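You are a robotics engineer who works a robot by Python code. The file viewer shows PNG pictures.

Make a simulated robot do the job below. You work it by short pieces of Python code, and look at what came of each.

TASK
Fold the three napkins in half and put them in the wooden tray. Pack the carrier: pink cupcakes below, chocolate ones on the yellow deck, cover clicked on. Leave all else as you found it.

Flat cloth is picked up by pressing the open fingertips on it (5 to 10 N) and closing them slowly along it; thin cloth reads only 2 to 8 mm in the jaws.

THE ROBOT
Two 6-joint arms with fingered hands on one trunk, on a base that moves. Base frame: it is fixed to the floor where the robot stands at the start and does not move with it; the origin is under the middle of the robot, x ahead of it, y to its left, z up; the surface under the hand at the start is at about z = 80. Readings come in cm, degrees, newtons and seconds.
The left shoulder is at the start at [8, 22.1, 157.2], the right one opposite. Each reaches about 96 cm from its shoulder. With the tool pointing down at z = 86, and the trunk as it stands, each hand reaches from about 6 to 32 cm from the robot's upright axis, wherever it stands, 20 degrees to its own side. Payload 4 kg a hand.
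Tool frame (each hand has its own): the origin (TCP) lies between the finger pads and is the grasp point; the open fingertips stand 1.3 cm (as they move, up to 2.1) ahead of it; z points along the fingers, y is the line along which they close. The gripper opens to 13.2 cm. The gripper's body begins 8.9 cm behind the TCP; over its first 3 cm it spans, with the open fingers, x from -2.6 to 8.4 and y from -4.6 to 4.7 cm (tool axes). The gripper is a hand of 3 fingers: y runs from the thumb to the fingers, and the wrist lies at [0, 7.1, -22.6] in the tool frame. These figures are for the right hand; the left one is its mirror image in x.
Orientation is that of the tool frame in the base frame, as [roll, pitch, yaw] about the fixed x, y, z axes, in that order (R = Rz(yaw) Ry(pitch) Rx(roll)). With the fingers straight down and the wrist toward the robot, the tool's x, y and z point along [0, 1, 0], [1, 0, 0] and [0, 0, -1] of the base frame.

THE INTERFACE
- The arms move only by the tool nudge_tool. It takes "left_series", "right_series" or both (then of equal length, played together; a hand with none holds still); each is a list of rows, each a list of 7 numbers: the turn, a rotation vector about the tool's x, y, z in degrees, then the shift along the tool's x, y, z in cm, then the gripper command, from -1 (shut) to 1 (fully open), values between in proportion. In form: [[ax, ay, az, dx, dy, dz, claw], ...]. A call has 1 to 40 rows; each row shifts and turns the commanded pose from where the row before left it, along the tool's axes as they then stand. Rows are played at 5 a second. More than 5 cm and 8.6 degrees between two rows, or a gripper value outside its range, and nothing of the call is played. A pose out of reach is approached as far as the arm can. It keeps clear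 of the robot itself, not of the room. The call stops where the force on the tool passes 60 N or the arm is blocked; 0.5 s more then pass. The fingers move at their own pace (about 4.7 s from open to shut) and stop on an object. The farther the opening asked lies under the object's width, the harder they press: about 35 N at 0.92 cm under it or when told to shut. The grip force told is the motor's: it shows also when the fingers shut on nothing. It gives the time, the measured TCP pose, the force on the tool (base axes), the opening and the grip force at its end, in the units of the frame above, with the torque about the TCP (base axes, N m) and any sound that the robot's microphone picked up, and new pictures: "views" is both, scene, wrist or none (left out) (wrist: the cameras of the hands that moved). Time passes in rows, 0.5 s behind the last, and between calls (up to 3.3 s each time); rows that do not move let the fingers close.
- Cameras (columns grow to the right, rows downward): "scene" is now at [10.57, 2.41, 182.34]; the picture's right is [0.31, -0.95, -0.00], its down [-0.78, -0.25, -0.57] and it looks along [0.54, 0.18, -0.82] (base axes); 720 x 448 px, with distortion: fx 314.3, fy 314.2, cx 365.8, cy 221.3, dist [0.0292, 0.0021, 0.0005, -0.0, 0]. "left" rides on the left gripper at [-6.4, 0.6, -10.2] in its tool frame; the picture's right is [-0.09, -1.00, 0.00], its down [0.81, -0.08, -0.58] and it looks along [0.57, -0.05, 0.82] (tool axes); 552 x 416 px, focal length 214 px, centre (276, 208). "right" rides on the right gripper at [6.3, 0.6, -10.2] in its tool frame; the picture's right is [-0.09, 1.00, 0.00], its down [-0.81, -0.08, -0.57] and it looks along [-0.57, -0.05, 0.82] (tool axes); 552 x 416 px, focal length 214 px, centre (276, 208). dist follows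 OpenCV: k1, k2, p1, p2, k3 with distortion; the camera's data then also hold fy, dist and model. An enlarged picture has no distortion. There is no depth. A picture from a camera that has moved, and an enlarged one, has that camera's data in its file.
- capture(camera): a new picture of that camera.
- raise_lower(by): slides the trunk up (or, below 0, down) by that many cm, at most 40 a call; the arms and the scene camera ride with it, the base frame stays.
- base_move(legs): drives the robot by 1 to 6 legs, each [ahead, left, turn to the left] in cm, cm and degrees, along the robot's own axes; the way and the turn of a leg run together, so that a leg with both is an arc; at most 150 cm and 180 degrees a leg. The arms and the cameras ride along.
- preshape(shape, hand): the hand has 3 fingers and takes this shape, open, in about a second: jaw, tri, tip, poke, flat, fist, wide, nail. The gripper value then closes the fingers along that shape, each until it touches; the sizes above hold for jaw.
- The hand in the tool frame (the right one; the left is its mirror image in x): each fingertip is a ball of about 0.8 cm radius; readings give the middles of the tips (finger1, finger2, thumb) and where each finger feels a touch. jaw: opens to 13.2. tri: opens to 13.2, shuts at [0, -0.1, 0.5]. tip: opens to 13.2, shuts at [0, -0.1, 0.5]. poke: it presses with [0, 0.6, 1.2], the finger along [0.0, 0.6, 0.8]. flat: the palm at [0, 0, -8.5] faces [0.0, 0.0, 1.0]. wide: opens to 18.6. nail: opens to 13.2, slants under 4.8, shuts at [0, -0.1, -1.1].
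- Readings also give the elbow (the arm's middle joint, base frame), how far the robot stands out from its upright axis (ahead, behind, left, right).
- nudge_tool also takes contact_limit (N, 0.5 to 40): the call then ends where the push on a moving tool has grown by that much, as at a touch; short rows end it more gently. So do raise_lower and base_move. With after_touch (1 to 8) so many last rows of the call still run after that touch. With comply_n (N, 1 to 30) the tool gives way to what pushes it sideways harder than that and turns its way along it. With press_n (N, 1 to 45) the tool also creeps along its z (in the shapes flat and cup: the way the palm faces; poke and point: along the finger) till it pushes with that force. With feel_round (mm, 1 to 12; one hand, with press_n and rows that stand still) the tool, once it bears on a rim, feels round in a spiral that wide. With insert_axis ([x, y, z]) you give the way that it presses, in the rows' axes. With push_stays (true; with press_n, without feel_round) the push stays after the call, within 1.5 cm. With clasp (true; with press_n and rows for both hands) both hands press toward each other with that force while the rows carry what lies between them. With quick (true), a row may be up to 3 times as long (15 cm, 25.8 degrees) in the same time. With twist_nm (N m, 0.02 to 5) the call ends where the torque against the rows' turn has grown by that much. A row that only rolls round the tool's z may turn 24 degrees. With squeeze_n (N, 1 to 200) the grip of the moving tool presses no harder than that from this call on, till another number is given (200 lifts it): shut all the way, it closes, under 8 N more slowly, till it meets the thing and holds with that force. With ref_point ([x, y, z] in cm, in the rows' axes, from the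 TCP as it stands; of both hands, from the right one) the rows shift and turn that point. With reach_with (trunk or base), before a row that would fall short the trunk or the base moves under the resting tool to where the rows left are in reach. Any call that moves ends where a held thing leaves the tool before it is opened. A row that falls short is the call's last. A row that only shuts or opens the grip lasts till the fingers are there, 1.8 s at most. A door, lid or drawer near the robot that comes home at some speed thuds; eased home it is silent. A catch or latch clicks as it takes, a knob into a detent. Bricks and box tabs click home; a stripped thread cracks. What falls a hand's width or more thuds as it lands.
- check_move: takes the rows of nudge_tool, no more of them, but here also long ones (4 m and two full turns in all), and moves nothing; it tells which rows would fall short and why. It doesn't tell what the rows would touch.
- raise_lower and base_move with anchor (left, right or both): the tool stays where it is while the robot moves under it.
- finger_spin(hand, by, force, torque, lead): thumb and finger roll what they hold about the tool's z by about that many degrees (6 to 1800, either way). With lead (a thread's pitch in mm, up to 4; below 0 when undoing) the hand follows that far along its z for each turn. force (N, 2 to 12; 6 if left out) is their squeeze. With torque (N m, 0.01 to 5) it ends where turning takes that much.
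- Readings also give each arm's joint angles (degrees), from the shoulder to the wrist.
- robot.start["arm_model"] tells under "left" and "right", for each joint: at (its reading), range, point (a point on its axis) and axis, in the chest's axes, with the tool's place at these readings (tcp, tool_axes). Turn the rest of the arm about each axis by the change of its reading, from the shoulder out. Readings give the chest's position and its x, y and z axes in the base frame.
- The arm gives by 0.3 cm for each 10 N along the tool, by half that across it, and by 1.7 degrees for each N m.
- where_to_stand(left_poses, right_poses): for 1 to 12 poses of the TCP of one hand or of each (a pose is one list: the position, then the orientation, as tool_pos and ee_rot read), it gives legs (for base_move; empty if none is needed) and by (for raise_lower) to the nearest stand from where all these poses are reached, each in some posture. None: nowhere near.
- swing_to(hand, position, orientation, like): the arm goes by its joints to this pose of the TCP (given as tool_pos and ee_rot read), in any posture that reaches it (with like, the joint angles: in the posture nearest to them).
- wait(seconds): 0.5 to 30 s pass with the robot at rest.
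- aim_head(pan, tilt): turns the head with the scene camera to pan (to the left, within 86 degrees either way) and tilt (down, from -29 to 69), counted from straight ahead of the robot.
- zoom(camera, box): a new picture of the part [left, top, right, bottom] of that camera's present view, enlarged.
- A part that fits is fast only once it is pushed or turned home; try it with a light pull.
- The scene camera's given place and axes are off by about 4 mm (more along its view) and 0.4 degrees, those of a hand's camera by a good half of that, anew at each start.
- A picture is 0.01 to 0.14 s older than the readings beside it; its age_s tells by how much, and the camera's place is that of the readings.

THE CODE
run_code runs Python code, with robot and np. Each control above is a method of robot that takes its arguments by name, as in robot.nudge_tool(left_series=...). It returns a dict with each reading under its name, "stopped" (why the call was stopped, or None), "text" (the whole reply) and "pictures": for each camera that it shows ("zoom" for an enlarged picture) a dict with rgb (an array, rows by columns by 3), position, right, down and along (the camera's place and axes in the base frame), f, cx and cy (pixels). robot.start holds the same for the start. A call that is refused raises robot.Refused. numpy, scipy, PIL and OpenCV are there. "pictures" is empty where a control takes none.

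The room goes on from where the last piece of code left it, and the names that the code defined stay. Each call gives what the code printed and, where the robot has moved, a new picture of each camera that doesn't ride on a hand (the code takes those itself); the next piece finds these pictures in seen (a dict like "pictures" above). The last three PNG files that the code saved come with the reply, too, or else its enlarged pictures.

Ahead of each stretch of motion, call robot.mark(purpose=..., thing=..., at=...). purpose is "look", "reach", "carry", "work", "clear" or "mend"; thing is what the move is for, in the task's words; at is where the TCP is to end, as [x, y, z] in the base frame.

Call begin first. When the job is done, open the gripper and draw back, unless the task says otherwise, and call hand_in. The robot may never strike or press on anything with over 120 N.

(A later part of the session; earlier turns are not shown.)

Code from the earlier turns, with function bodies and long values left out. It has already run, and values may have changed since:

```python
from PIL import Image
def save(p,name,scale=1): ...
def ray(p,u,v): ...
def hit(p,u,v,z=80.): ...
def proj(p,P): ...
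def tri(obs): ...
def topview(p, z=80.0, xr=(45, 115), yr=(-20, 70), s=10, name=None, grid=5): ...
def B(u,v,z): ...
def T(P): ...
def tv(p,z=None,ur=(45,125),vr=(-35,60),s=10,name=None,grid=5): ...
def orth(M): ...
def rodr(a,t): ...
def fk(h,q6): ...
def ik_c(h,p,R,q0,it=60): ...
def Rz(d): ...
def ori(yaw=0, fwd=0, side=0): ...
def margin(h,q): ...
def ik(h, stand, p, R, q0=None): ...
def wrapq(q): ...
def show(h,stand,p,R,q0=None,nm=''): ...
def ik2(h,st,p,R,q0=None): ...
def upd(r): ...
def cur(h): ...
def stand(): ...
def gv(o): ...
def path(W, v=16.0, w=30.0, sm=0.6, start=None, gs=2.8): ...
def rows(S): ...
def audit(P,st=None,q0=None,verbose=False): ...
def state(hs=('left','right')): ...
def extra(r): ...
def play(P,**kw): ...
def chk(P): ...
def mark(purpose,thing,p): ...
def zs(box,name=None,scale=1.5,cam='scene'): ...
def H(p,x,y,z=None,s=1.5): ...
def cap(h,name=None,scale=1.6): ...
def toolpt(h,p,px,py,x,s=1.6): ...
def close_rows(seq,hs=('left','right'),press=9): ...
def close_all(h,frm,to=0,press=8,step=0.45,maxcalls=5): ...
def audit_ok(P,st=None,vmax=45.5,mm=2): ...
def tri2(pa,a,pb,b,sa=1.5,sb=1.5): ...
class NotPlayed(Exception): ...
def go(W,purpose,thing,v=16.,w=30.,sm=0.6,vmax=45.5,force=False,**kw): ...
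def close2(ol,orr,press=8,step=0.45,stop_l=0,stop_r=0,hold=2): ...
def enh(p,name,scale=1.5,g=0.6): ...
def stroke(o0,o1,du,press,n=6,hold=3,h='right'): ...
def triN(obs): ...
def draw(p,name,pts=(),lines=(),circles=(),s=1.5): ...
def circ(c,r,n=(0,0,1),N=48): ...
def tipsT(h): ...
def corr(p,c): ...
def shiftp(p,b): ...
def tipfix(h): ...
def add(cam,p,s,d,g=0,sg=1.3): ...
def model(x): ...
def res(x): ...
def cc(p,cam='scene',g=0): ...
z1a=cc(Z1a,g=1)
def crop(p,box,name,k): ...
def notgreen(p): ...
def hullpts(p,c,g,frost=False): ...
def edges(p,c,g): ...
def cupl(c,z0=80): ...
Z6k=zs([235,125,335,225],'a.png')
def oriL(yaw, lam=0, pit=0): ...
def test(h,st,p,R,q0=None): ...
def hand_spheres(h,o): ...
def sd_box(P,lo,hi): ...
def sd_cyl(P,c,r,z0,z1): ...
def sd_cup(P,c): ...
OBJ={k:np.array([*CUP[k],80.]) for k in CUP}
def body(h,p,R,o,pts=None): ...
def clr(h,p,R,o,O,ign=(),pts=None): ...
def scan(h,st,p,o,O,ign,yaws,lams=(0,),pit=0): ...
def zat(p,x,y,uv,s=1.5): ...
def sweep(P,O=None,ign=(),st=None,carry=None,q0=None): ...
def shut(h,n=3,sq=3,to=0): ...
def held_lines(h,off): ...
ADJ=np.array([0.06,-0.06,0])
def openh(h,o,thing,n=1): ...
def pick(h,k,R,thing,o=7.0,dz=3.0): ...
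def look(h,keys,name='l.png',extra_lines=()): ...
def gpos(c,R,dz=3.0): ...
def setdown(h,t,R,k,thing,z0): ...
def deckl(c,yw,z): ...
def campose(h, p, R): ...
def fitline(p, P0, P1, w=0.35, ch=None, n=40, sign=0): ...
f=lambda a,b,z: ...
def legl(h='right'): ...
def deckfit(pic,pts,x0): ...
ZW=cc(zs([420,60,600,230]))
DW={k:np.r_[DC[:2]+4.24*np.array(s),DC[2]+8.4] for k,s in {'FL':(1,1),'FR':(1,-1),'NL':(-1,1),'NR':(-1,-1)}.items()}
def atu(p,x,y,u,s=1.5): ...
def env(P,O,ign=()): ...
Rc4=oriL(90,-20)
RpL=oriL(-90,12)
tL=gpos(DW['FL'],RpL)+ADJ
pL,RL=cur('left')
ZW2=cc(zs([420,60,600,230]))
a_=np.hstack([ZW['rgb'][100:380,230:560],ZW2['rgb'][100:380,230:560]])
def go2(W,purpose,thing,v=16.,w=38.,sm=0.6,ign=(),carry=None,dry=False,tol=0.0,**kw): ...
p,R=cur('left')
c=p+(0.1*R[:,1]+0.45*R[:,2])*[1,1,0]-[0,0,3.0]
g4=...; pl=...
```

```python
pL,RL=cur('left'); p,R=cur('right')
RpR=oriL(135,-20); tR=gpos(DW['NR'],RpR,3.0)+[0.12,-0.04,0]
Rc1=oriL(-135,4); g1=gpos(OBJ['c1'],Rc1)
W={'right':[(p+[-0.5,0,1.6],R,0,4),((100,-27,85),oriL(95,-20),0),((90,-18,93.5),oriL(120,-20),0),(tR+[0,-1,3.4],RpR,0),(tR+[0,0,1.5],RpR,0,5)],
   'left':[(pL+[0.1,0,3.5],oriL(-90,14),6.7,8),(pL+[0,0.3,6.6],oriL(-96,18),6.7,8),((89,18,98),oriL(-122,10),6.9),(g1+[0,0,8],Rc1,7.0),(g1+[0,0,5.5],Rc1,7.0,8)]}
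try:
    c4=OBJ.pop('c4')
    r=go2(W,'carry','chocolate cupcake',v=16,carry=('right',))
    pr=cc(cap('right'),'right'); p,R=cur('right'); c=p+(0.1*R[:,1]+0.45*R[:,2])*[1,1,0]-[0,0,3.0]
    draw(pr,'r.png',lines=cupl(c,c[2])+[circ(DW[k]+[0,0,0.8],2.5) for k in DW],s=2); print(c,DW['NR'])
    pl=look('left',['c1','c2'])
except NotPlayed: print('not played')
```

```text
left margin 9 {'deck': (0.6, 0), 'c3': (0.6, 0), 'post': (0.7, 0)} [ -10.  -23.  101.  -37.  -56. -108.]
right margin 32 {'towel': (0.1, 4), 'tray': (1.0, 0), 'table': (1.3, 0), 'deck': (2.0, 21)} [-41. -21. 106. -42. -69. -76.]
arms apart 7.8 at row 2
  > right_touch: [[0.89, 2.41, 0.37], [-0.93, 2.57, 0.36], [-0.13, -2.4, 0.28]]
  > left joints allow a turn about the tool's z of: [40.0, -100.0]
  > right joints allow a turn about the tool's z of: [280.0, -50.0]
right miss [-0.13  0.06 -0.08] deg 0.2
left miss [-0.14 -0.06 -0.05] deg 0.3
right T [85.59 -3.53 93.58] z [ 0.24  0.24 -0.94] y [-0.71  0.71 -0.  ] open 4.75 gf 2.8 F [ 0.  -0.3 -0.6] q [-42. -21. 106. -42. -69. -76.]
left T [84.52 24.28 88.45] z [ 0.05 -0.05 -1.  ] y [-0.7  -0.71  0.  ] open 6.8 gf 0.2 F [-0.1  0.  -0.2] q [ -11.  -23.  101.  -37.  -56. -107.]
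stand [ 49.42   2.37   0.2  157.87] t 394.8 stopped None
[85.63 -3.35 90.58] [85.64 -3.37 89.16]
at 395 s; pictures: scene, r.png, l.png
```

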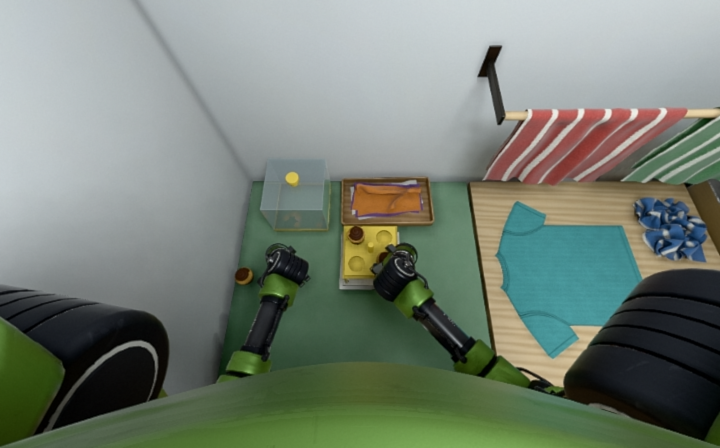

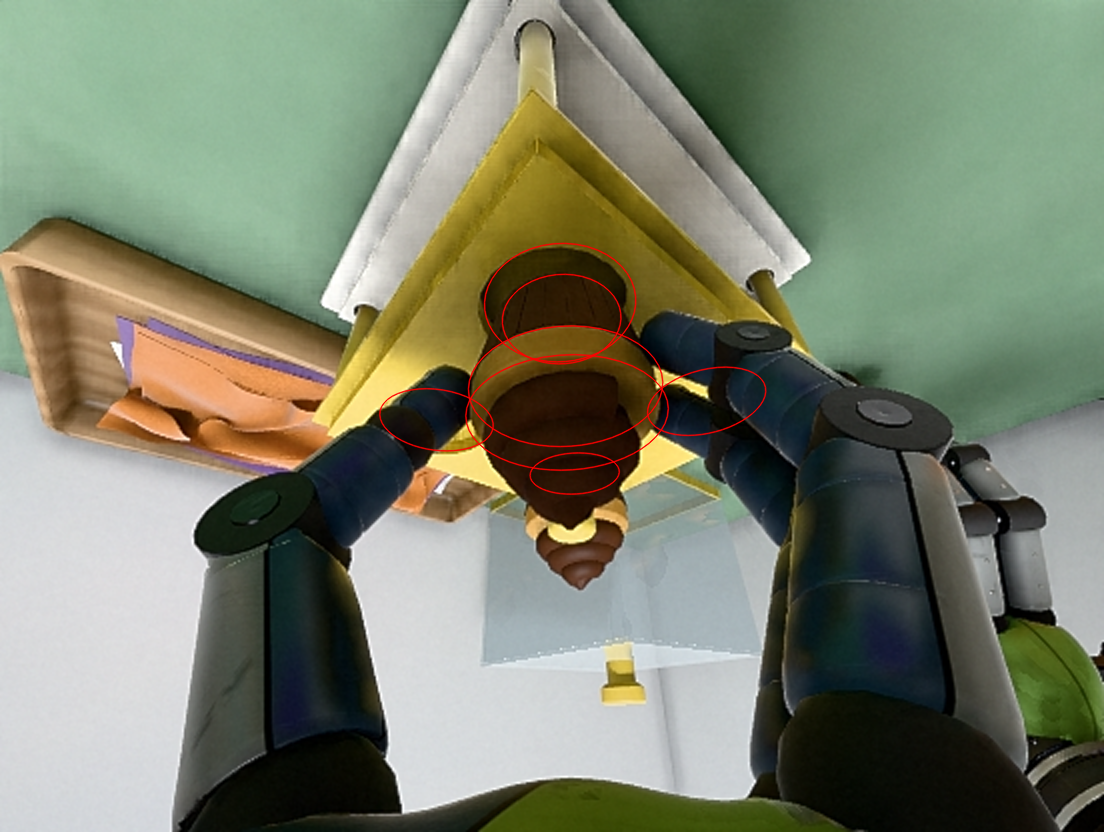

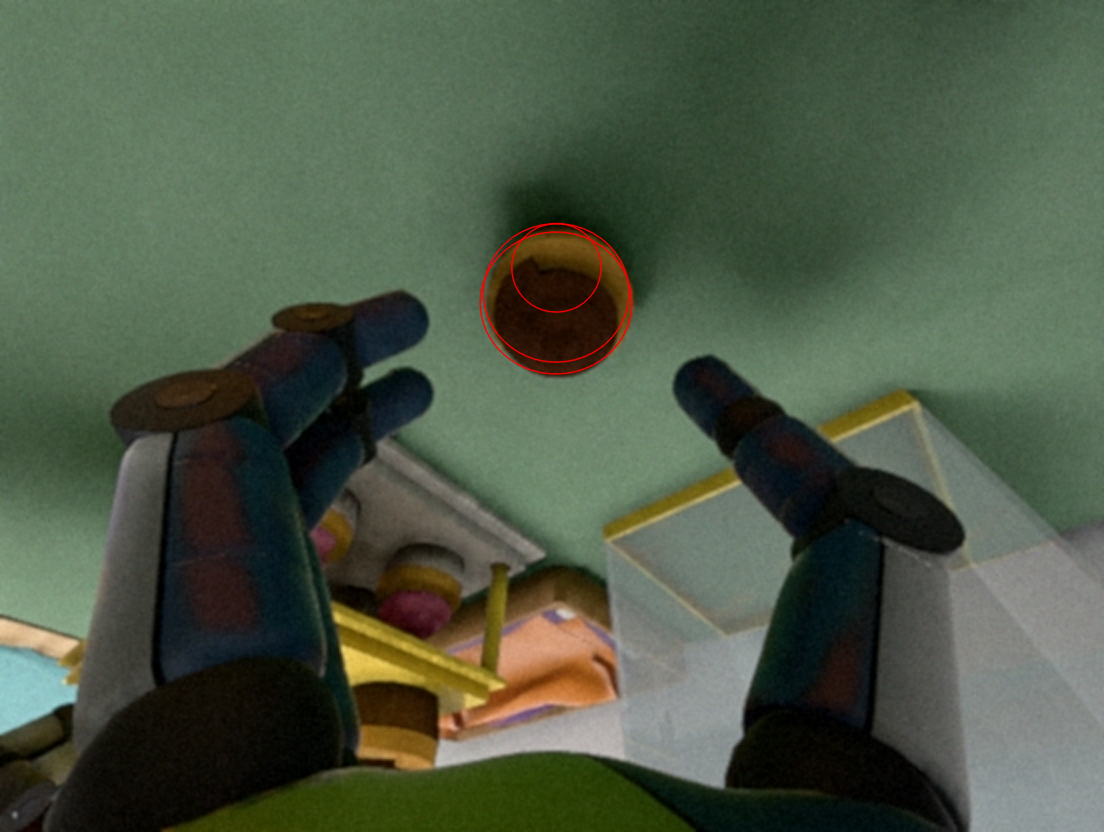

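```python
try:
    OBJ['c4']=c.copy()
    r=setdown('right',tR+[0.03,-0.06,0.06],RpR,'c4','chocolate cupcake',DW['NR'][2])
    r=openh('right',6.7,'chocolate cupcake')
    pr=look('right',['c4'],'r.png')
    g=pick('left','c1',Rc1,'chocolate cupcake'); OBJ.pop('c1')
    p,R=cur('right'); t=gpos(DW['FR'],Rc1)+ADJ
    W={'left':[(g+[0,0,6],Rc1,0,10),((85.5,19,99),Rc1,0),((91,5,100.6),Rc1,0),(t+[0,0.3,8.2],Rc1,0),(t+[0,0,5.5],Rc1,0,8),(t+[0,0,1.4],Rc1,0,7)],
       'right':[(p+[-0.3,-0.3,6.3],R,6.7,10),((82,-16,97),R,6.7),((81,-20,94),R,6.7),((81,-20,93),R,6.7),(None,None),(None,None)]}
    r=go2(W,'carry','chocolate cupcake',v=16,carry=('left',))
    pl=cc(cap('left'),'left'); p,R=cur('left'); c=p+(0.1*R[:,1]+0.45*R[:,2])*[1,1,0]-[0,0,3.0]
    draw(pl,'l.png',lines=cupl(c,c[2])+[circ(DW[k]+[0,0,0.8],2.5) for k in DW],s=2); print(c,DW['FR'])
    pr=look('right',['c4','c3'],'r2.png')
except NotPlayed: print('not played')
```

```text
right margin 41 {'deck': (0.5, 4), '*p1': (1.7, 4)} [-41. -20. 103. -43. -67. -75.]
arms apart 11.8 at row 4
  > right_touch: [[0.88, 2.39, 0.4], [-0.96, 2.62, 0.41], [-0.16, -2.46, 0.22]]
  > right joints allow a turn about the tool's z of: [280.0, -50.0]
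right miss [ 0.06 -0.03  0.03] deg 0.3
right T [85.81 -3.68 92.15] z [ 0.24  0.24 -0.94] y [-0.71  0.7  -0.  ] open 4.75 gf 3.0 F [ 0.1 -0.3  0.2] q [-41. -21. 103. -43. -67. -75.]
stand [ 49.42   2.37   0.2  157.87] t 396.1 stopped None
[0.2, -0.3, 0.2] None
  > left_mean force: [-0.13, 0.01, 0.04]
  > right_mean force: [0.19, -0.32, 0.31]
  > right joints allow a turn about the tool's z of: [280.0, -50.0]
right T [85.76 -3.7  92.12] z [ 0.24  0.24 -0.94] y [-0.71  0.71 -0.  ] open 6.6 gf 0.0 F [ 0.1 -0.3  0. ] q [-41. -21. 103. -43. -67. -75.]
stand [ 49.42   2.37   0.2  157.87] t 397.4 stopped None
left margin 44 {'table': (1.6, 7)} [ -11.  -19.   88.  -41.  -49. -101.]
arms apart 11.8 at row 0
  > left joints allow a turn about the tool's z of: [30.0, -300.0]
left miss [ 0.01 -0.02  0.  ] deg 0.3
left T [84.67 24.32 83.  ] z [ 0.04 -0.05 -1.  ] y [-0.71 -0.7   0.  ] open 6.8 gf 0.1 F [ 0.4 -0.5  0.4] q [ -11.  -20.   89.  -41.  -49. -101.]
stand [ 49.42   2.37   0.2  157.87] t 399.3 stopped None
  > left_mean force: [0.24, -0.46, -0.02]
  > left_touch: [[-0.88, 2.56, 0.43], [1.03, 2.56, 0.23], [0.17, -2.51, 0.23]]
  > right_mean force: [0.15, -0.29, 0.22]
  > left joints allow a turn about the tool's z of: [30.0, -300.0]
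left T [84.67 24.32 82.98] z [ 0.04 -0.05 -1.  ] y [-0.71 -0.7   0.  ] open 4.85 gf 2.9 F [ 0.  -0.6 -0.1] q [ -11.  -20.   89.  -41.  -49. -101.]
stand [ 49.44   2.38   0.2  157.86] t 401.0 stopped None
[[-1.17, 3.04, 0.42], [1.18, 3.29, 0.46], [-0.01, -3.22, 0.42]]
left margin 22 {'c4': (1.4, 23), '*c3': (1.5, 14), 'table': (1.6, 0), 'deck': (2.2, 23)} [-46.  10.  76. -40. -85. -85.]
right margin 27 {'deck': (0.5, 0), 'c4': (0.7, 2)} [   3.  -36.  114.  -23.  -38. -117.]
arms apart 9.0 at row 23
  > left_touch: [[-0.77, 2.46, 0.25], [0.95, 2.6, 0.29], [0.01, -2.35, 0.27]]
  > left joints allow a turn about the tool's z of: [70.0, -60.0]
  > right joints allow a turn about the tool's z of: [130.0, -10.0]
left miss [0.02 0.03 0.07] deg 0.4
right miss [-0.01 -0.07 -0.12] deg 0.4
left T [94.25 -3.3  93.63] z [ 0.05 -0.05 -1.  ] y [-0.7  -0.71 -0.  ] open 4.72 gf 2.7 F [ 0.7 -0.8 -0.7] q [-46.  10.  78. -40. -85. -85.]
right T [ 80.99 -20.07  92.88] z [ 0.25  0.24 -0.94] y [-0.71  0.7  -0.  ] open 6.62 gf 0.1 F [ 0.3 -0.2  0.2] q [   3.  -37.  114.  -23.  -36. -118.]
stand [ 49.47   2.25   0.2  157.87] t 406.6 stopped None
[94.2  -3.4  90.63] [94.12 -3.37 89.16]
at 407 s; pictures: scene, r.png, l.png, r2.png
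```

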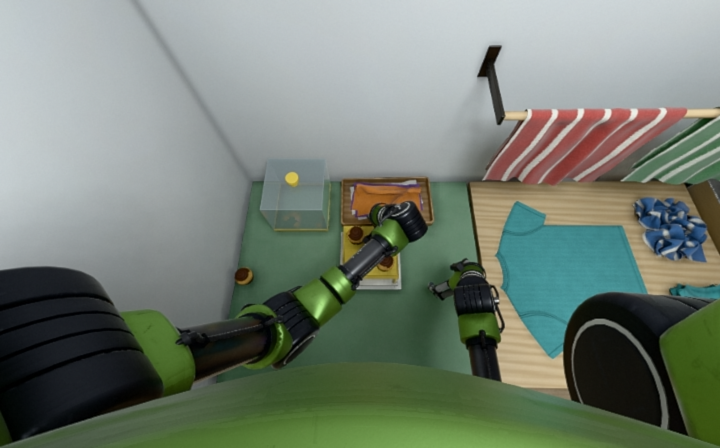

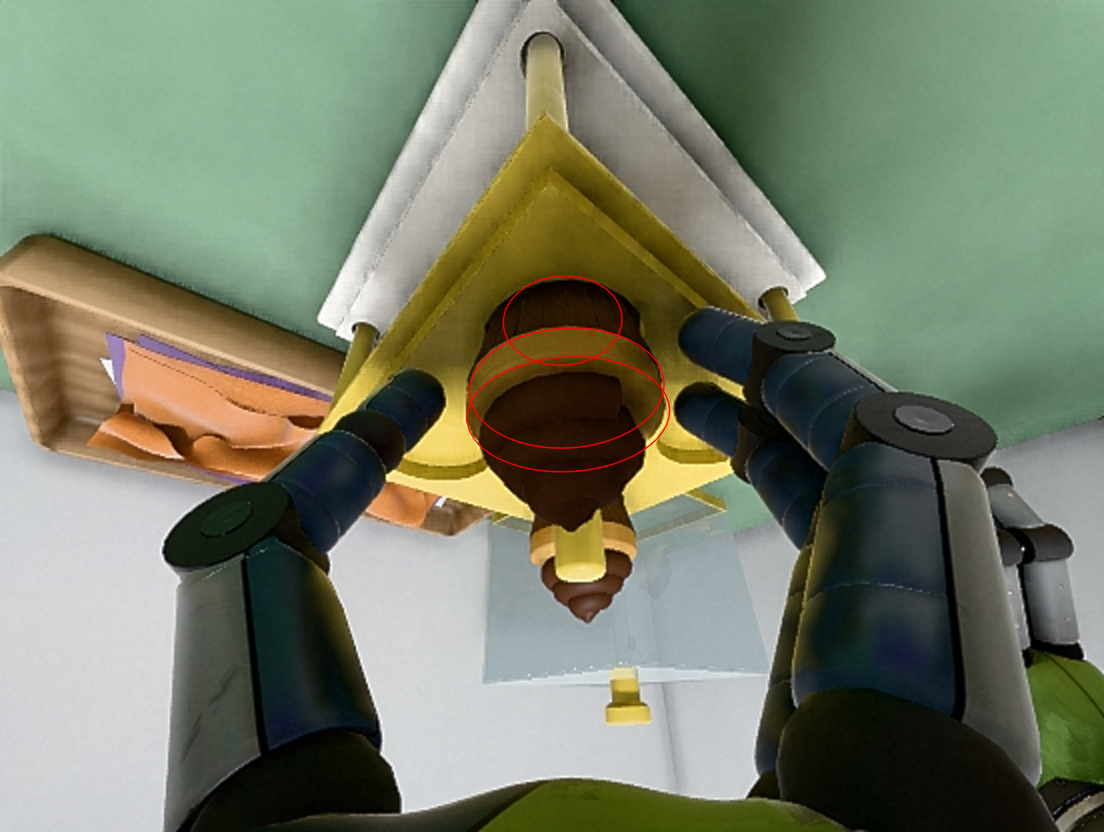

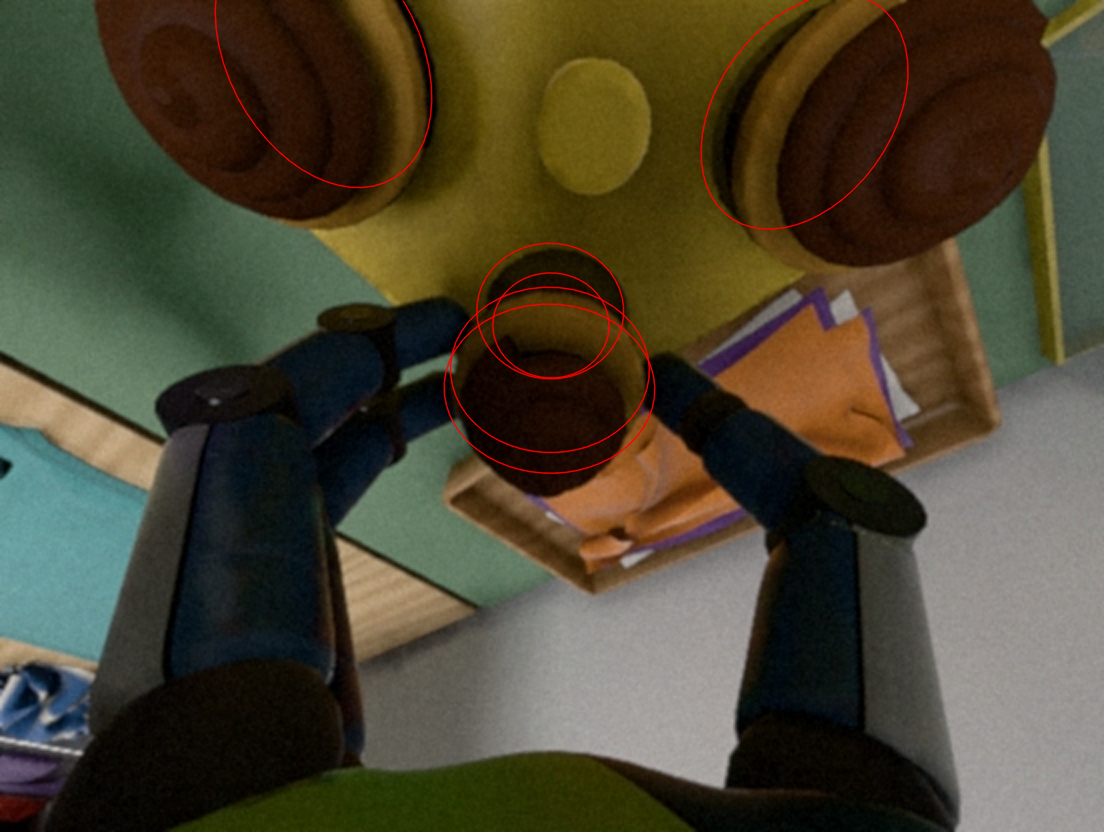

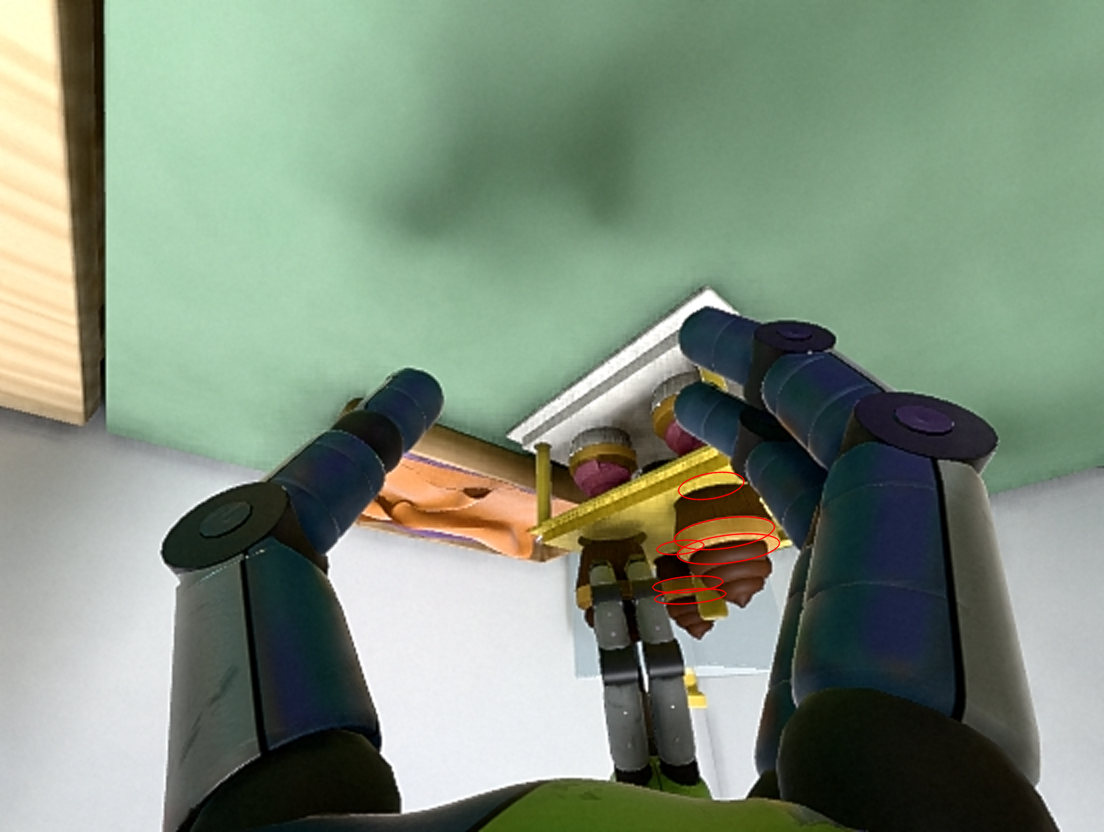

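```python
try:
    OBJ['c1']=c.copy()
    r=setdown('left',t+[0,0,0.06],Rc1,'c1','chocolate cupcake',DW['FR'][2])
    r=openh('left',6.7,'chocolate cupcake')
except NotPlayed: print('not played')
scan('left',stand(),OBJ['c2']+[0,0,3.0],6.8,OBJ,('c2','table'),(-25,-30,-35,-40,-45),(6,12))
Rc2=oriL(-35,12); g2=gpos(OBJ['c2'],Rc2); p,R=cur('left')
W={'left':[(p+[0,0,6.3],R,6.7,10),((91,6,99),oriL(-128,8),6.8),((86,24,95),oriL(-85,12),6.8),(g2+[0,-1.5,7.5],Rc2,6.8),(g2+[0,0,5.5],Rc2,6.8,8)]}
P=go2(W,'reach','chocolate cupcake',v=18,dry=True); audit(P);
```

```text
left margin 30 {'deck': (0.8, 5), 'c4': (1.0, 4), '*p2': (1.8, 5), 'c3': (2.2, 5), '*post': (2.4, 0)} [-46.  11.  74. -40. -83. -84.]
arms apart 9.2 at row 4
  > left_touch: [[-0.78, 2.59, 0.29], [1.0, 2.66, 0.29], [0.12, -2.44, 0.29]]
  > left joints allow a turn about the tool's z of: [70.0, -270.0]
left miss [0.05 0.   0.04] deg 0.3
left T [94.28 -3.34 92.16] z [ 0.05 -0.05 -1.  ] y [-0.7  -0.71 -0.  ] open 4.72 gf 2.6 F [-0.1  0.   0.3] q [-46.  10.  74. -41. -83. -83.]
stand [ 49.47   2.24   0.2  157.87] t 407.9 stopped None
[-0.1, 0.0, 0.3] None
  > left_mean force: [0.19, -0.42, 0.23]
  > right_mean force: [0.15, -0.27, 0.23]
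  > left joints allow a turn about the tool's z of: [70.0, -270.0]
left T [94.25 -3.3  92.14] z [ 0.05 -0.05 -1.  ] y [-0.7  -0.71 -0.  ] open 6.6 gf 0.1 F [-0.2 -0.2  0. ] q [-46.  10.  75. -41. -83. -83.]
stand [ 49.46   2.26   0.2  157.87] t 409.1 stopped None
  lam  6 |-25 m18 2.8wal |-30 m20 2.5wal |-35 m23 2.0wal |-40 m25 1.5wal |-45 m28 1.1wal
  lam 12 |-25 m20 3.2wal |-30 m22 2.7wal |-35 m25 2.3wal |-40 m28 1.9wal |-45 m31 1.5wal
left margin 14 {'c1': (0.7, 2), 'deck': (0.8, 0), 'c4': (0.9, 0), 'c3': (1.6, 6), 'wall': (2.3, 23)} [ 16.  -9.  89. -38. -98. -47.]
arms apart 9.1 at row 0
left rows 23 margin (14, 'joint', 6, 'row', 19) err 0.0 arm max v 40.2 max u 95.1 elbow low 112 dq 6 q end [ 16.  -9.  89. -38. -98. -47.]
at 409 s; pictures: scene
```

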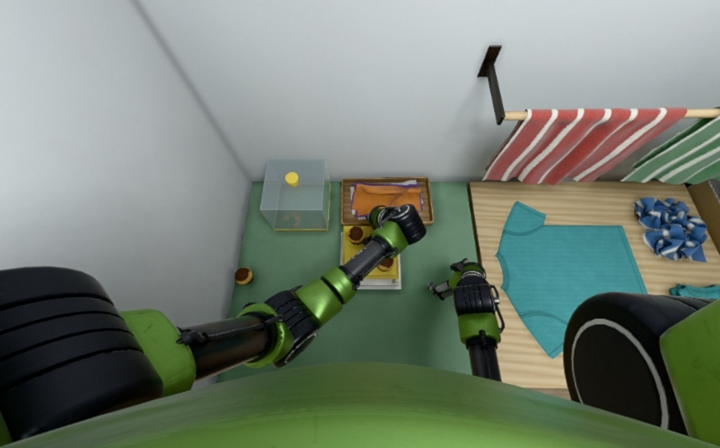

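```python
try:
    r=go2(W,'reach','chocolate cupcake',v=18)
    pl=look('left',['c2'])
    ps=cc(zs([325,205,415,300])); draw(ps,'z.png')
    ZC=cc(zs([245,150,345,240])); save(ZC,'c.png',1.5)
except NotPlayed: print('not played')
```

```text
left margin 14 {'c1': (0.7, 2), 'deck': (0.8, 0), 'c4': (0.9, 0), 'c3': (1.6, 6), 'wall': (2.3, 23)} [ 16.  -9.  89. -38. -98. -47.]
arms apart 9.1 at row 0
  > left joints allow a turn about the tool's z of: [100.0, -230.0]
left miss [0.16 0.05 0.09] deg 0.2
left T [83.73 41.11 88.59] z [ 0.12  0.17 -0.98] y [ 0.82 -0.58 -0.  ] open 6.7 gf 0.0 F [ 1.3 -0.5  0.9] q [ 16.  -9.  90. -38. -98. -47.]
stand [ 49.41   2.39   0.2  157.87] t 414.5 stopped None
at 415 s; pictures: scene, l.png, z.png, c.png
```

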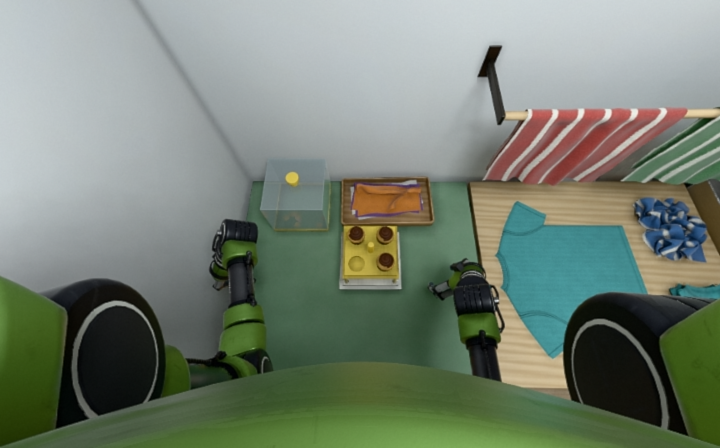

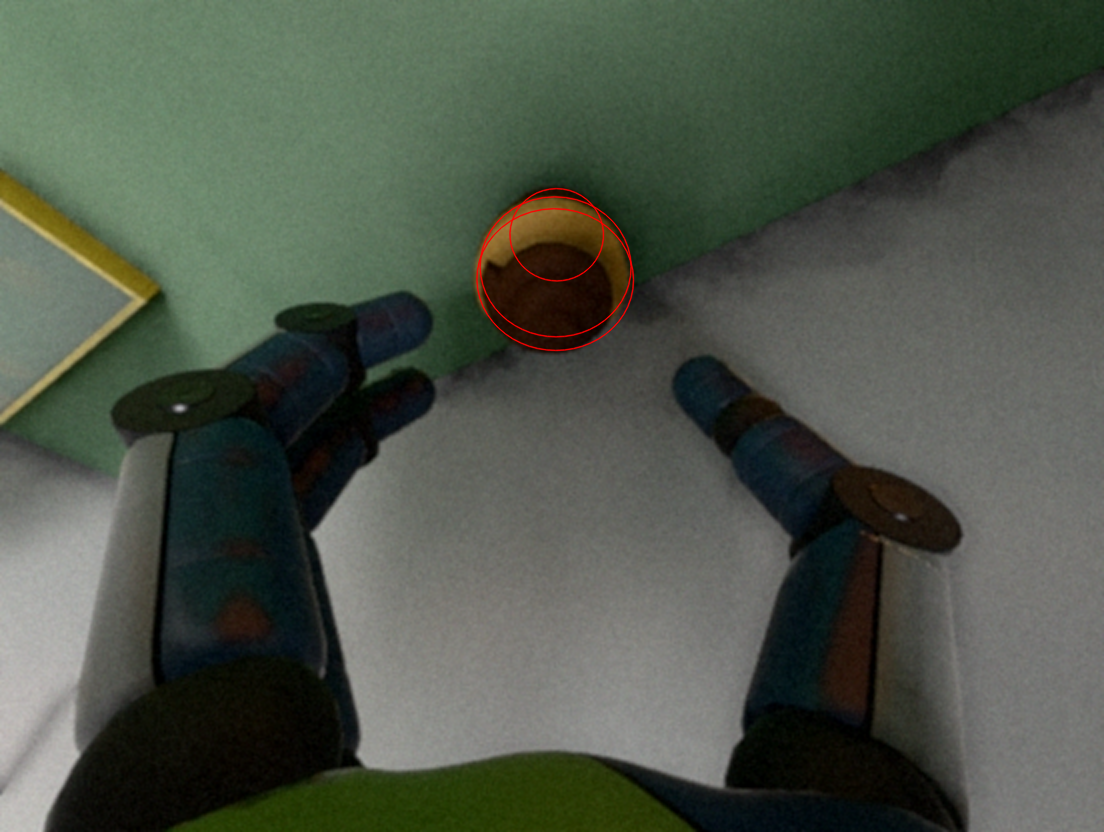

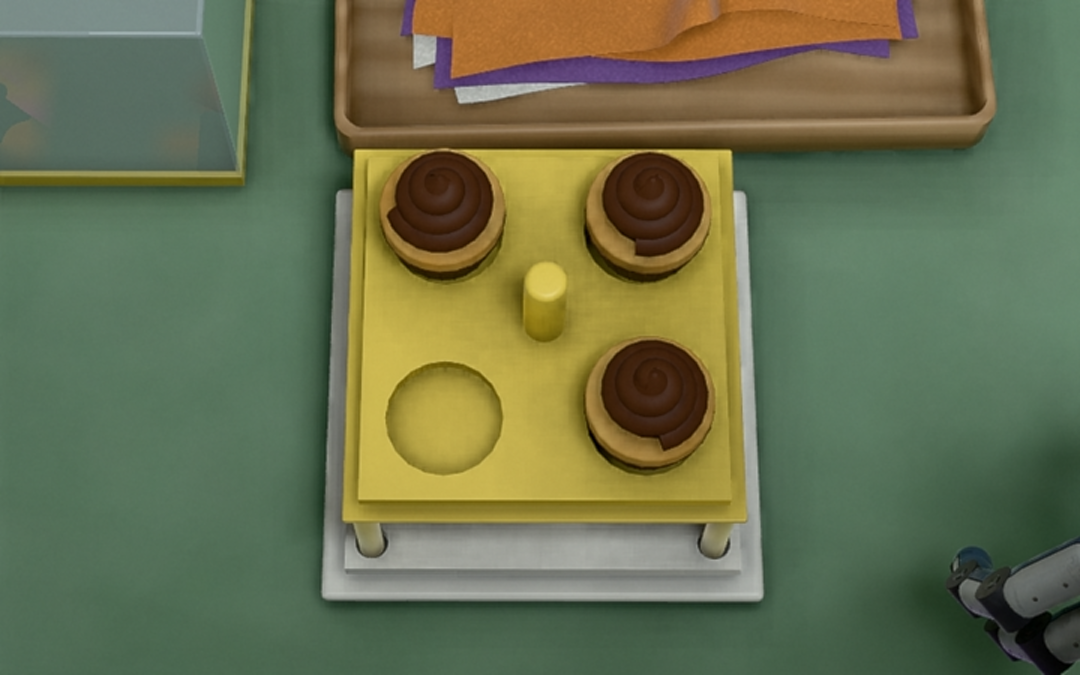

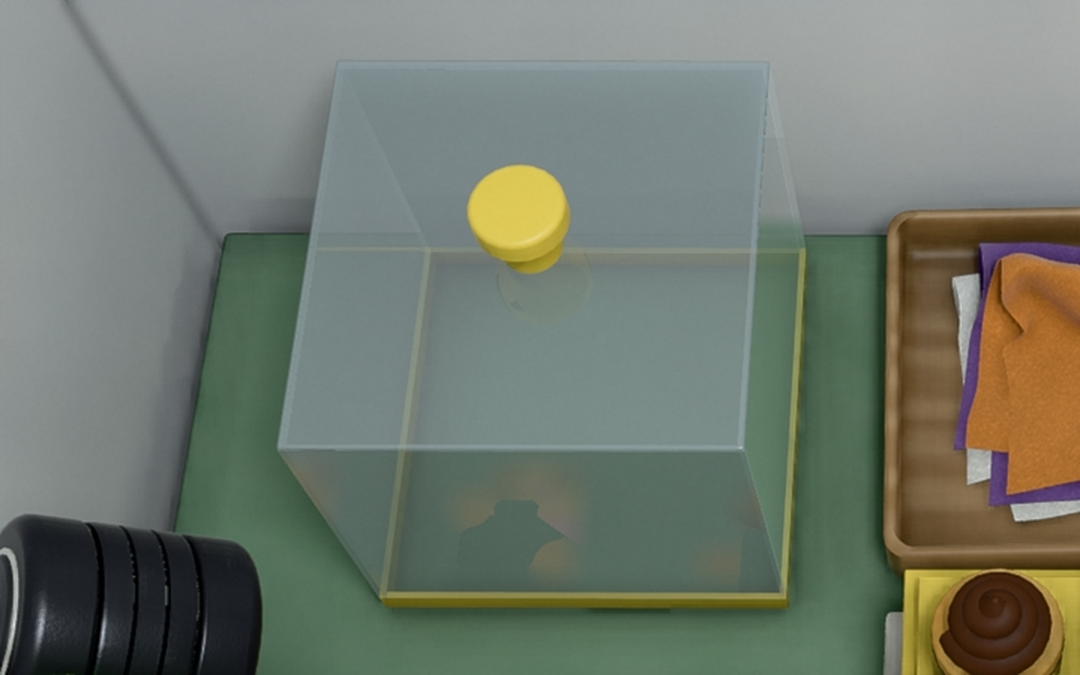

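```python
try:
    g=pick('left','c2',Rc2,'chocolate cupcake',o=6.8); OBJ.pop('c2')
    Rp=oriL(-135,12); t=gpos(DW['NL'],Rp)+ADJ
    W={'left':[(g+[0,-0.5,3],Rc2,0,8),((84.5,28,91),oriL(-75,12),0),((85,14,96),oriL(-122,12),0),(t+[0,1,3.8],Rp,0),(t+[0,0,1.4],Rp,0,6)]}
    r=go2(W,'carry','chocolate cupcake',v=16,carry=('left',))
    pl=cc(cap('left'),'left'); p,R=cur('left'); c=p+(0.1*R[:,1]+0.45*R[:,2])*[1,1,0]-[0,0,3.0]
    draw(pl,'l.png',lines=cupl(c,c[2])+[circ(DW[k]+[0,0,0.8],2.5) for k in DW],s=2); print(c,DW['NL'])
except NotPlayed: print('not played')
```

```text
left margin 17 {'table': (1.5, 7), 'wall': (2.3, 2)} [ 16.  -6.  76. -37. -90. -40.]
arms apart 30.0 at row 0
  > left joints allow a turn about the tool's z of: [100.0, -230.0]
left miss [-0.05 -0.04 -0.09] deg 0.2
left T [83.52 41.02 82.91] z [ 0.12  0.17 -0.98] y [ 0.82 -0.58 -0.  ] open 6.7 gf 0.1 F [ 1.3 -0.4  0. ] q [ 16.  -6.  76. -37. -90. -41.]
stand [ 49.42   2.39   0.2  157.87] t 416.4 stopped None
  > left_mean force: [1.24, 0.11, -0.02]
  > left_touch: [[-0.95, 2.48, 0.41], [0.94, 2.58, 0.38], [0.1, -2.49, 0.2]]
  > right_mean force: [0.09, -0.38, 0.24]
  > left joints allow a turn about the tool's z of: [100.0, -230.0]
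left T [83.55 41.02 82.91] z [ 0.12  0.17 -0.98] y [ 0.82 -0.58 -0.  ] open 4.8 gf 3.0 F [ 1.  -0.3  0. ] q [ 16.  -6.  76. -37. -90. -41.]
stand [ 49.42   2.4    0.2  157.87] t 417.9 stopped None
[[-1.17, 3.13, 0.54], [1.24, 3.34, 0.49], [0.05, -3.11, 0.4]]
left margin 21 {'table': (1.4, 0), 'c4': (2.0, 22), 'deck': (2.1, 22), '*post': (2.4, 22)} [-46. -13. 101. -41. -80. -81.]
arms apart 12.0 at row 22
  > left_touch: [[-0.95, 2.43, 0.44], [1.0, 2.46, 0.54], [0.1, -2.47, 0.23]]
  > left joints allow a turn about the tool's z of: [70.0, -70.0]
left miss [ 0.1  -0.11 -0.01] deg 0.3
left T [85.8   5.07 93.55] z [ 0.14 -0.15 -0.98] y [-0.7  -0.71  0.  ] open 4.67 gf 3.3 F [-0.1  0.3 -0.6] q [-46. -13. 102. -41. -81. -80.]
stand [ 49.39   2.32   0.2  157.87] t 423.0 stopped None
[85.8   4.94 90.55] [85.64  5.11 89.16]
at 423 s; pictures: scene, l.png
```

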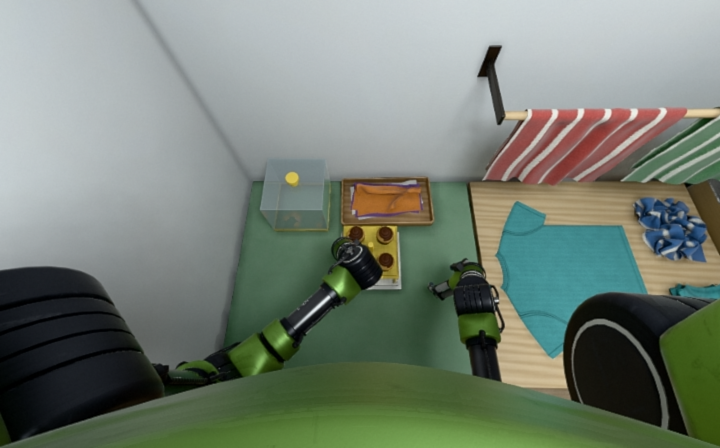

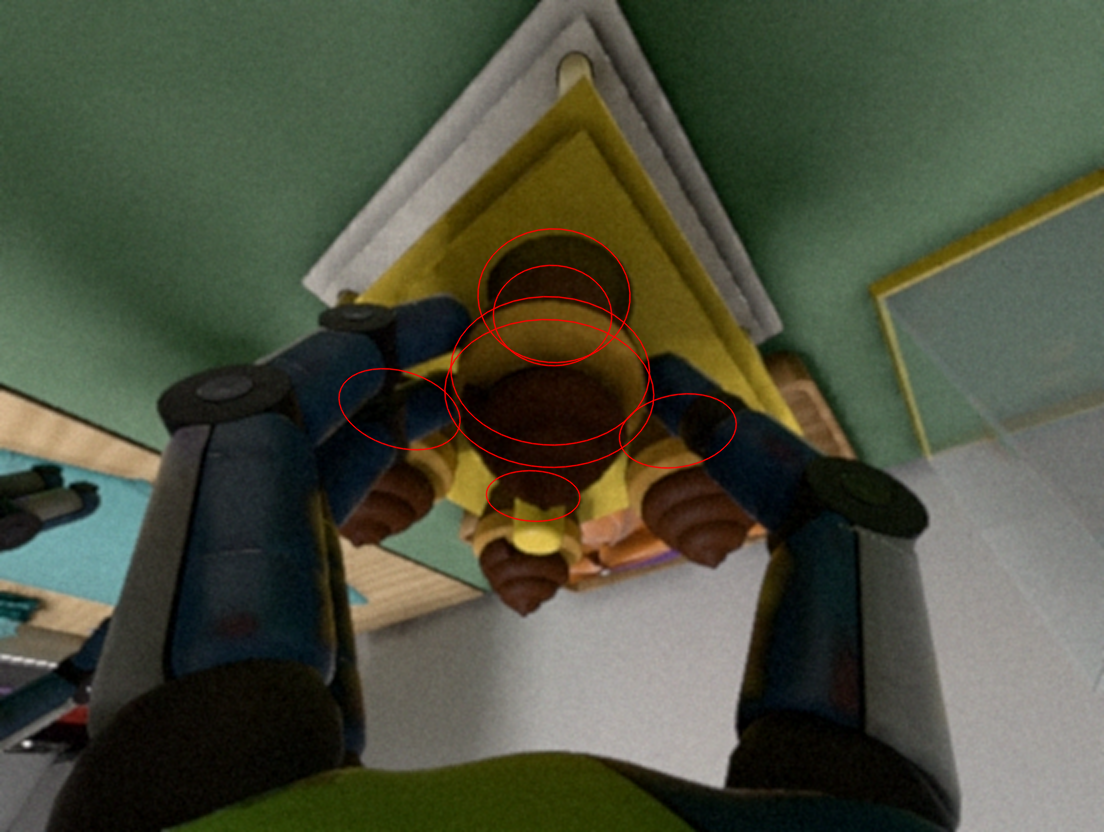

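```python
try:
    OBJ['c2']=c.copy()
    r=setdown('left',t+[0.08,0.03,0.02],Rp,'c2','chocolate cupcake',DW['NL'][2])
    r=openh('left',6.7,'chocolate cupcake')
except NotPlayed: print('not played')
yc=(1,1,-2)
print('top near',fitline(ZC,(100.4,33,96.65),(100.4,16.5,96.65),w=0.5),'top far',fitline(ZC,(118.9,33,96.65),(118.9,16.5,96.65),w=0.5))
print('top left',fitline(ZC,(101.5,34.15,96.65),(118,34.15,96.65),w=0.5),'top right',fitline(ZC,(101.5,15.5,96.65),(118,15.5,96.65),w=0.5))
print('rim near',fitline(ZC,(100.4,33,80),(100.4,16.5,80),w=0.3,ch=(1,0,-1),sign=1),'rim right',fitline(ZC,(101.5,15.4,80),(117,15.4,80),w=0.4,ch=(1,0,-1),sign=1))
print('knob',H(ZC,518,207,z=100.07),triN([(ZC,518,207,1.5),(z1a,578,96,1.5),(cc(Z6k),527,210,1.5)]))
def coverl(c,M=np.eye(3)):
    f=lambda a,b,z: np.array(c)+M@np.array([a,b,z]); sq=lambda a,z: np.array([f(a*i,a*j,z) for i,j in[(1,1),(1,-1),(-1,-1),(-1,1),(1,1)]])
    return [sq(9.36,0),sq(9.36,1.0),sq(9.33,16.65),circ(f(0,0,20.0),1.7,M[:,2]),circ(f(0,0,18.8),1.7,M[:,2]),circ(f(0,0,16.65),1.0,M[:,2])]
draw(ZC,'a.png',lines=coverl((109.65,24.8,80)));draw(crop(z1a,(260,20,540,300),None,3),'b.png',lines=coverl((109.65,24.8,80)),s=1)
for su in (49.4,44,39):
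    st=(su,2.3,0.2,157.9); print('stand',su)
    for lam in (0,8):
        for yw in (-135,-145,-155):
            print(' ',lam,yw,[round(test('left',st,p,oriL(yw,lam))[0]) for p in [(109.7,24.8,99),(109.7,24.8,116.5),(100,13,116.5),(89.9,0.9,116.5),(89.9,0.9,99.5)]])
```

```text
left margin 35 {'deck': (0.6, 4), 'c4': (1.7, 2), '*p4': (1.7, 4), '*post': (2.3, 1)} [-46. -13.  98. -41. -78. -79.]
arms apart 12.0 at row 0
  > left_touch: [[-0.96, 2.43, 0.38], [1.01, 2.58, 0.36], [0.07, -2.38, 0.11]]
  > left joints allow a turn about the tool's z of: [70.0, -80.0]
left miss [-0.06  0.01  0.01] deg 0.3
left T [85.73  5.23 92.09] z [ 0.14 -0.15 -0.98] y [-0.71 -0.7   0.  ] open 4.67 gf 3.0 F [-0.3 -1.   0.2] q [-46. -13.  99. -41. -78. -79.]
stand [ 49.39   2.33   0.2  157.87] t 424.3 stopped None
[0.0, -1.1, 0.2] None
  > left_mean force: [-0.08, -0.95, 0.06]
  > right_mean force: [0.09, -0.32, 0.31]
  > left joints allow a turn about the tool's z of: [70.0, -80.0]
left T [85.72  5.23 92.08] z [ 0.14 -0.15 -0.98] y [-0.71 -0.7   0.  ] open 6.58 gf 0.1 F [-0.6 -0.9  0.2] q [-46. -13.  99. -41. -78. -79.]
stand [ 49.39   2.32   0.2  157.87] t 425.6 stopped None
top near (np.float64(-90.15), np.float64(-0.073), np.float64(0.013), 35) top far (np.float64(-89.83), np.float64(0.28), np.float64(0.005), 33)
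top left (np.float64(-0.12), np.float64(0.059), np.float64(0.006), 40) top right (np.float64(0.01), np.float64(-0.004), np.float64(0.006), 27)
rim near (np.float64(-90.02), np.float64(-0.058), np.float64(0.008), 38) rim right (np.float64(-0.01), np.float64(0.066), np.float64(0.008), 38)
knob [109.59  24.73 100.07] (array([109.45,  24.68, 100.27]), array([0.01, 0.01, 0.02]))
stand 49.4
  0 -135 [46, 22, 10, -2, 18]
  0 -145 [36, 24, 15, 3, 24]
  0 -155 [25, 15, 19, 8, 31]
  8 -135 [48, 26, 15, 3, 24]
  8 -145 [36, 27, 20, 8, 31]
  8 -155 [23, 17, 23, 13, 38]
stand 44
  0 -135 [49, 26, 14, 2, 22]
  0 -145 [38, 26, 18, 7, 28]
  0 -155 [26, 16, 22, 12, 34]
  8 -135 [50, 30, 18, 7, 28]
  8 -145 [37, 28, 23, 12, 35]
  8 -155 [23, 18, 26, 17, 41]
stand 39
  0 -135 [44, 31, 18, 6, 26]
  0 -145 [42, 28, 22, 11, 32]
  0 -155 [29, 18, 26, 16, 38]
  8 -135 [52, 34, 22, 11, 32]
  8 -145 [39, 29, 26, 16, 38]
  8 -155 [25, 19, 29, 20, 44]
at 426 s; pictures: scene, a.png, b.png
```

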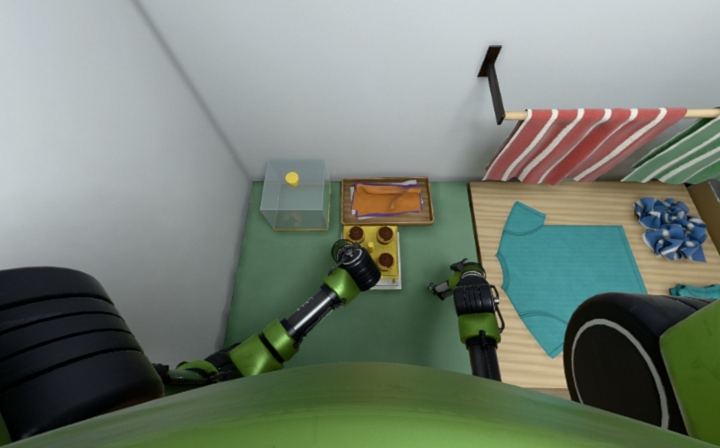

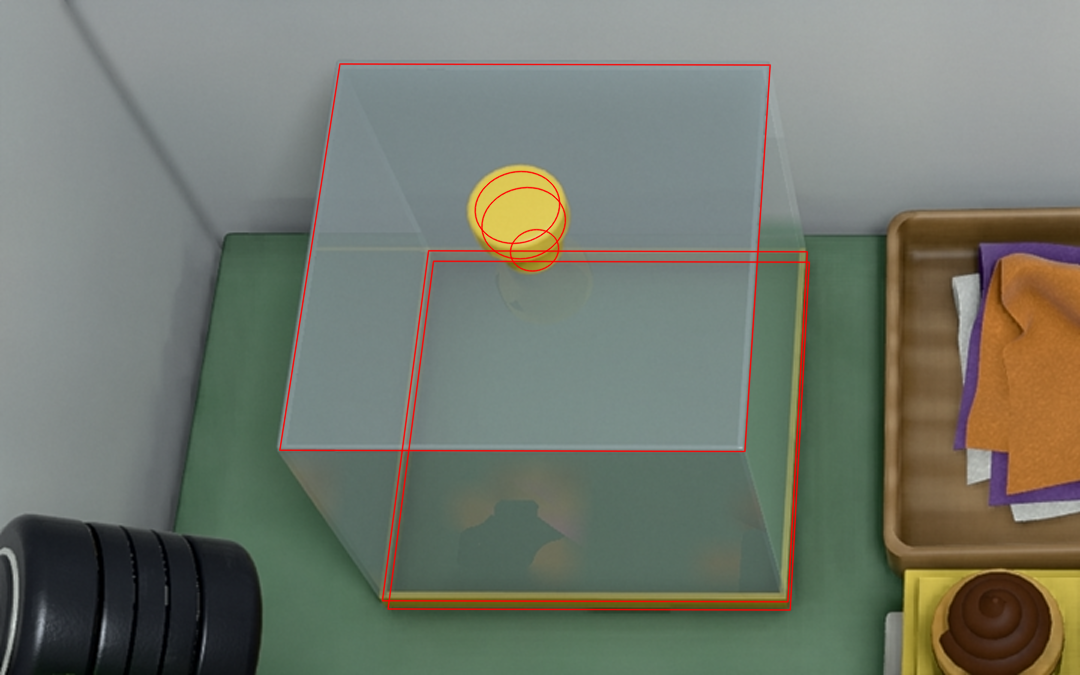

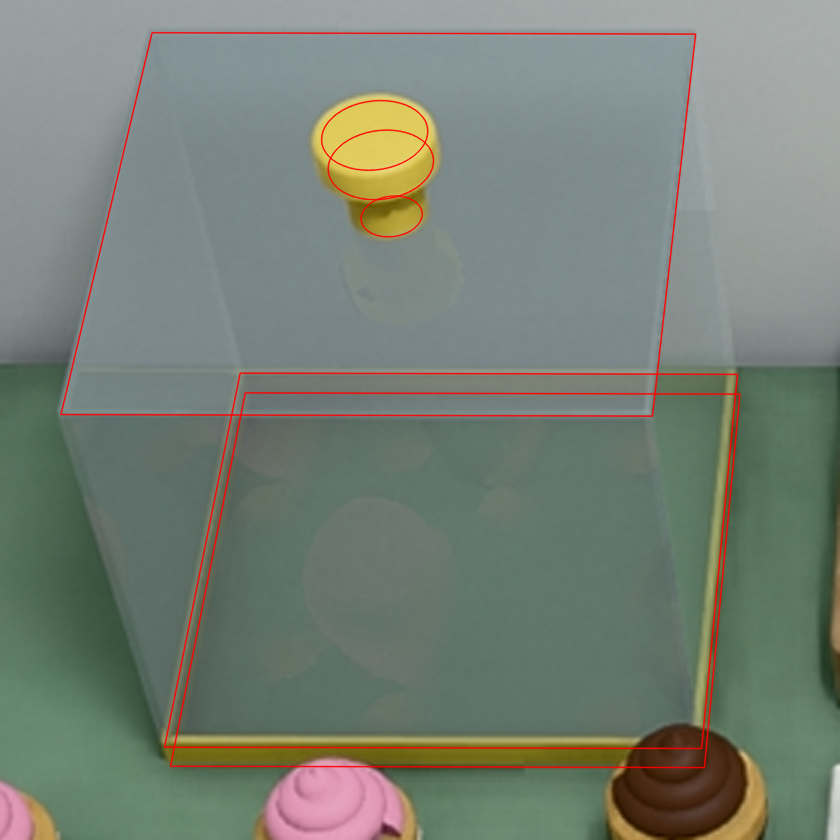

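```python
OBJ['cover']=np.array([109.72,24.84,80.]); Rk=oriL(-156,0); gk=np.array([109.72,24.84,99.85])-0.135*Rk[:,1]+ADJ
p,R=cur('left')
try:
    r=go2({'left':[(p+[0,0,6.4],R,6.7,10),((93,12,103.5),oriL(-144,8),6.2),(gk+[-1.5,-1.2,5],Rk,5.6),(gk+[0,0,3.0],Rk,5.6,8)]},'reach','cover',v=16)
    pl=cc(cap('left'),'left')
    def coverl(c,M=np.eye(3)):
        f=lambda a,b,z: np.array(c)+M@np.array([a,b,z]); sq=lambda a,z: np.array([f(a*i+(a*k-a*i)*t,a*j+(a*l-a*j)*t,z) for (i,j),(k,l) in zip([(1,1),(1,-1),(-1,-1),(-1,1)],[(1,-1),(-1,-1),(-1,1),(1,1)]) for t in np.linspace(0,1,6)])
        return [sq(9.35,0),sq(9.35,1.1),sq(9.35,16.8),circ(f(0,0,20.0),2.0,M[:,2]),circ(f(0,0,18.8),2.0,M[:,2]),circ(f(0,0,16.8),1.25,M[:,2])]
    draw(pl,'l.png',lines=coverl(OBJ['cover']),s=2)
    ZF=cc(zs([325,205,415,300])); draw(ZF,'z.png')
except NotPlayed: print('not played')
```

```text
left margin 21 {'deck': (0.6, 0), 'c2': (0.7, 0), 'c4': (1.6, 0), 'knob': (2.2, 18)} [  -3.   13.   88.  -19.  -66. -151.]
arms apart 12.1 at row 0
  > left joints allow a turn about the tool's z of: [10.0, -90.0]
left miss [0.07 0.08 0.1 ] deg 0.1
left T [109.97  24.92 102.95] z [ 0.  0. -1.] y [-0.91 -0.41 -0.  ] open 5.55 gf 0.0 F [ 0.1 -0.4  0.5] q [  -3.   12.   90.  -19.  -66. -151.]
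stand [ 49.52   2.35   0.2  157.87] t 429.6 stopped None
at 430 s; pictures: scene, l.png, z.png
```

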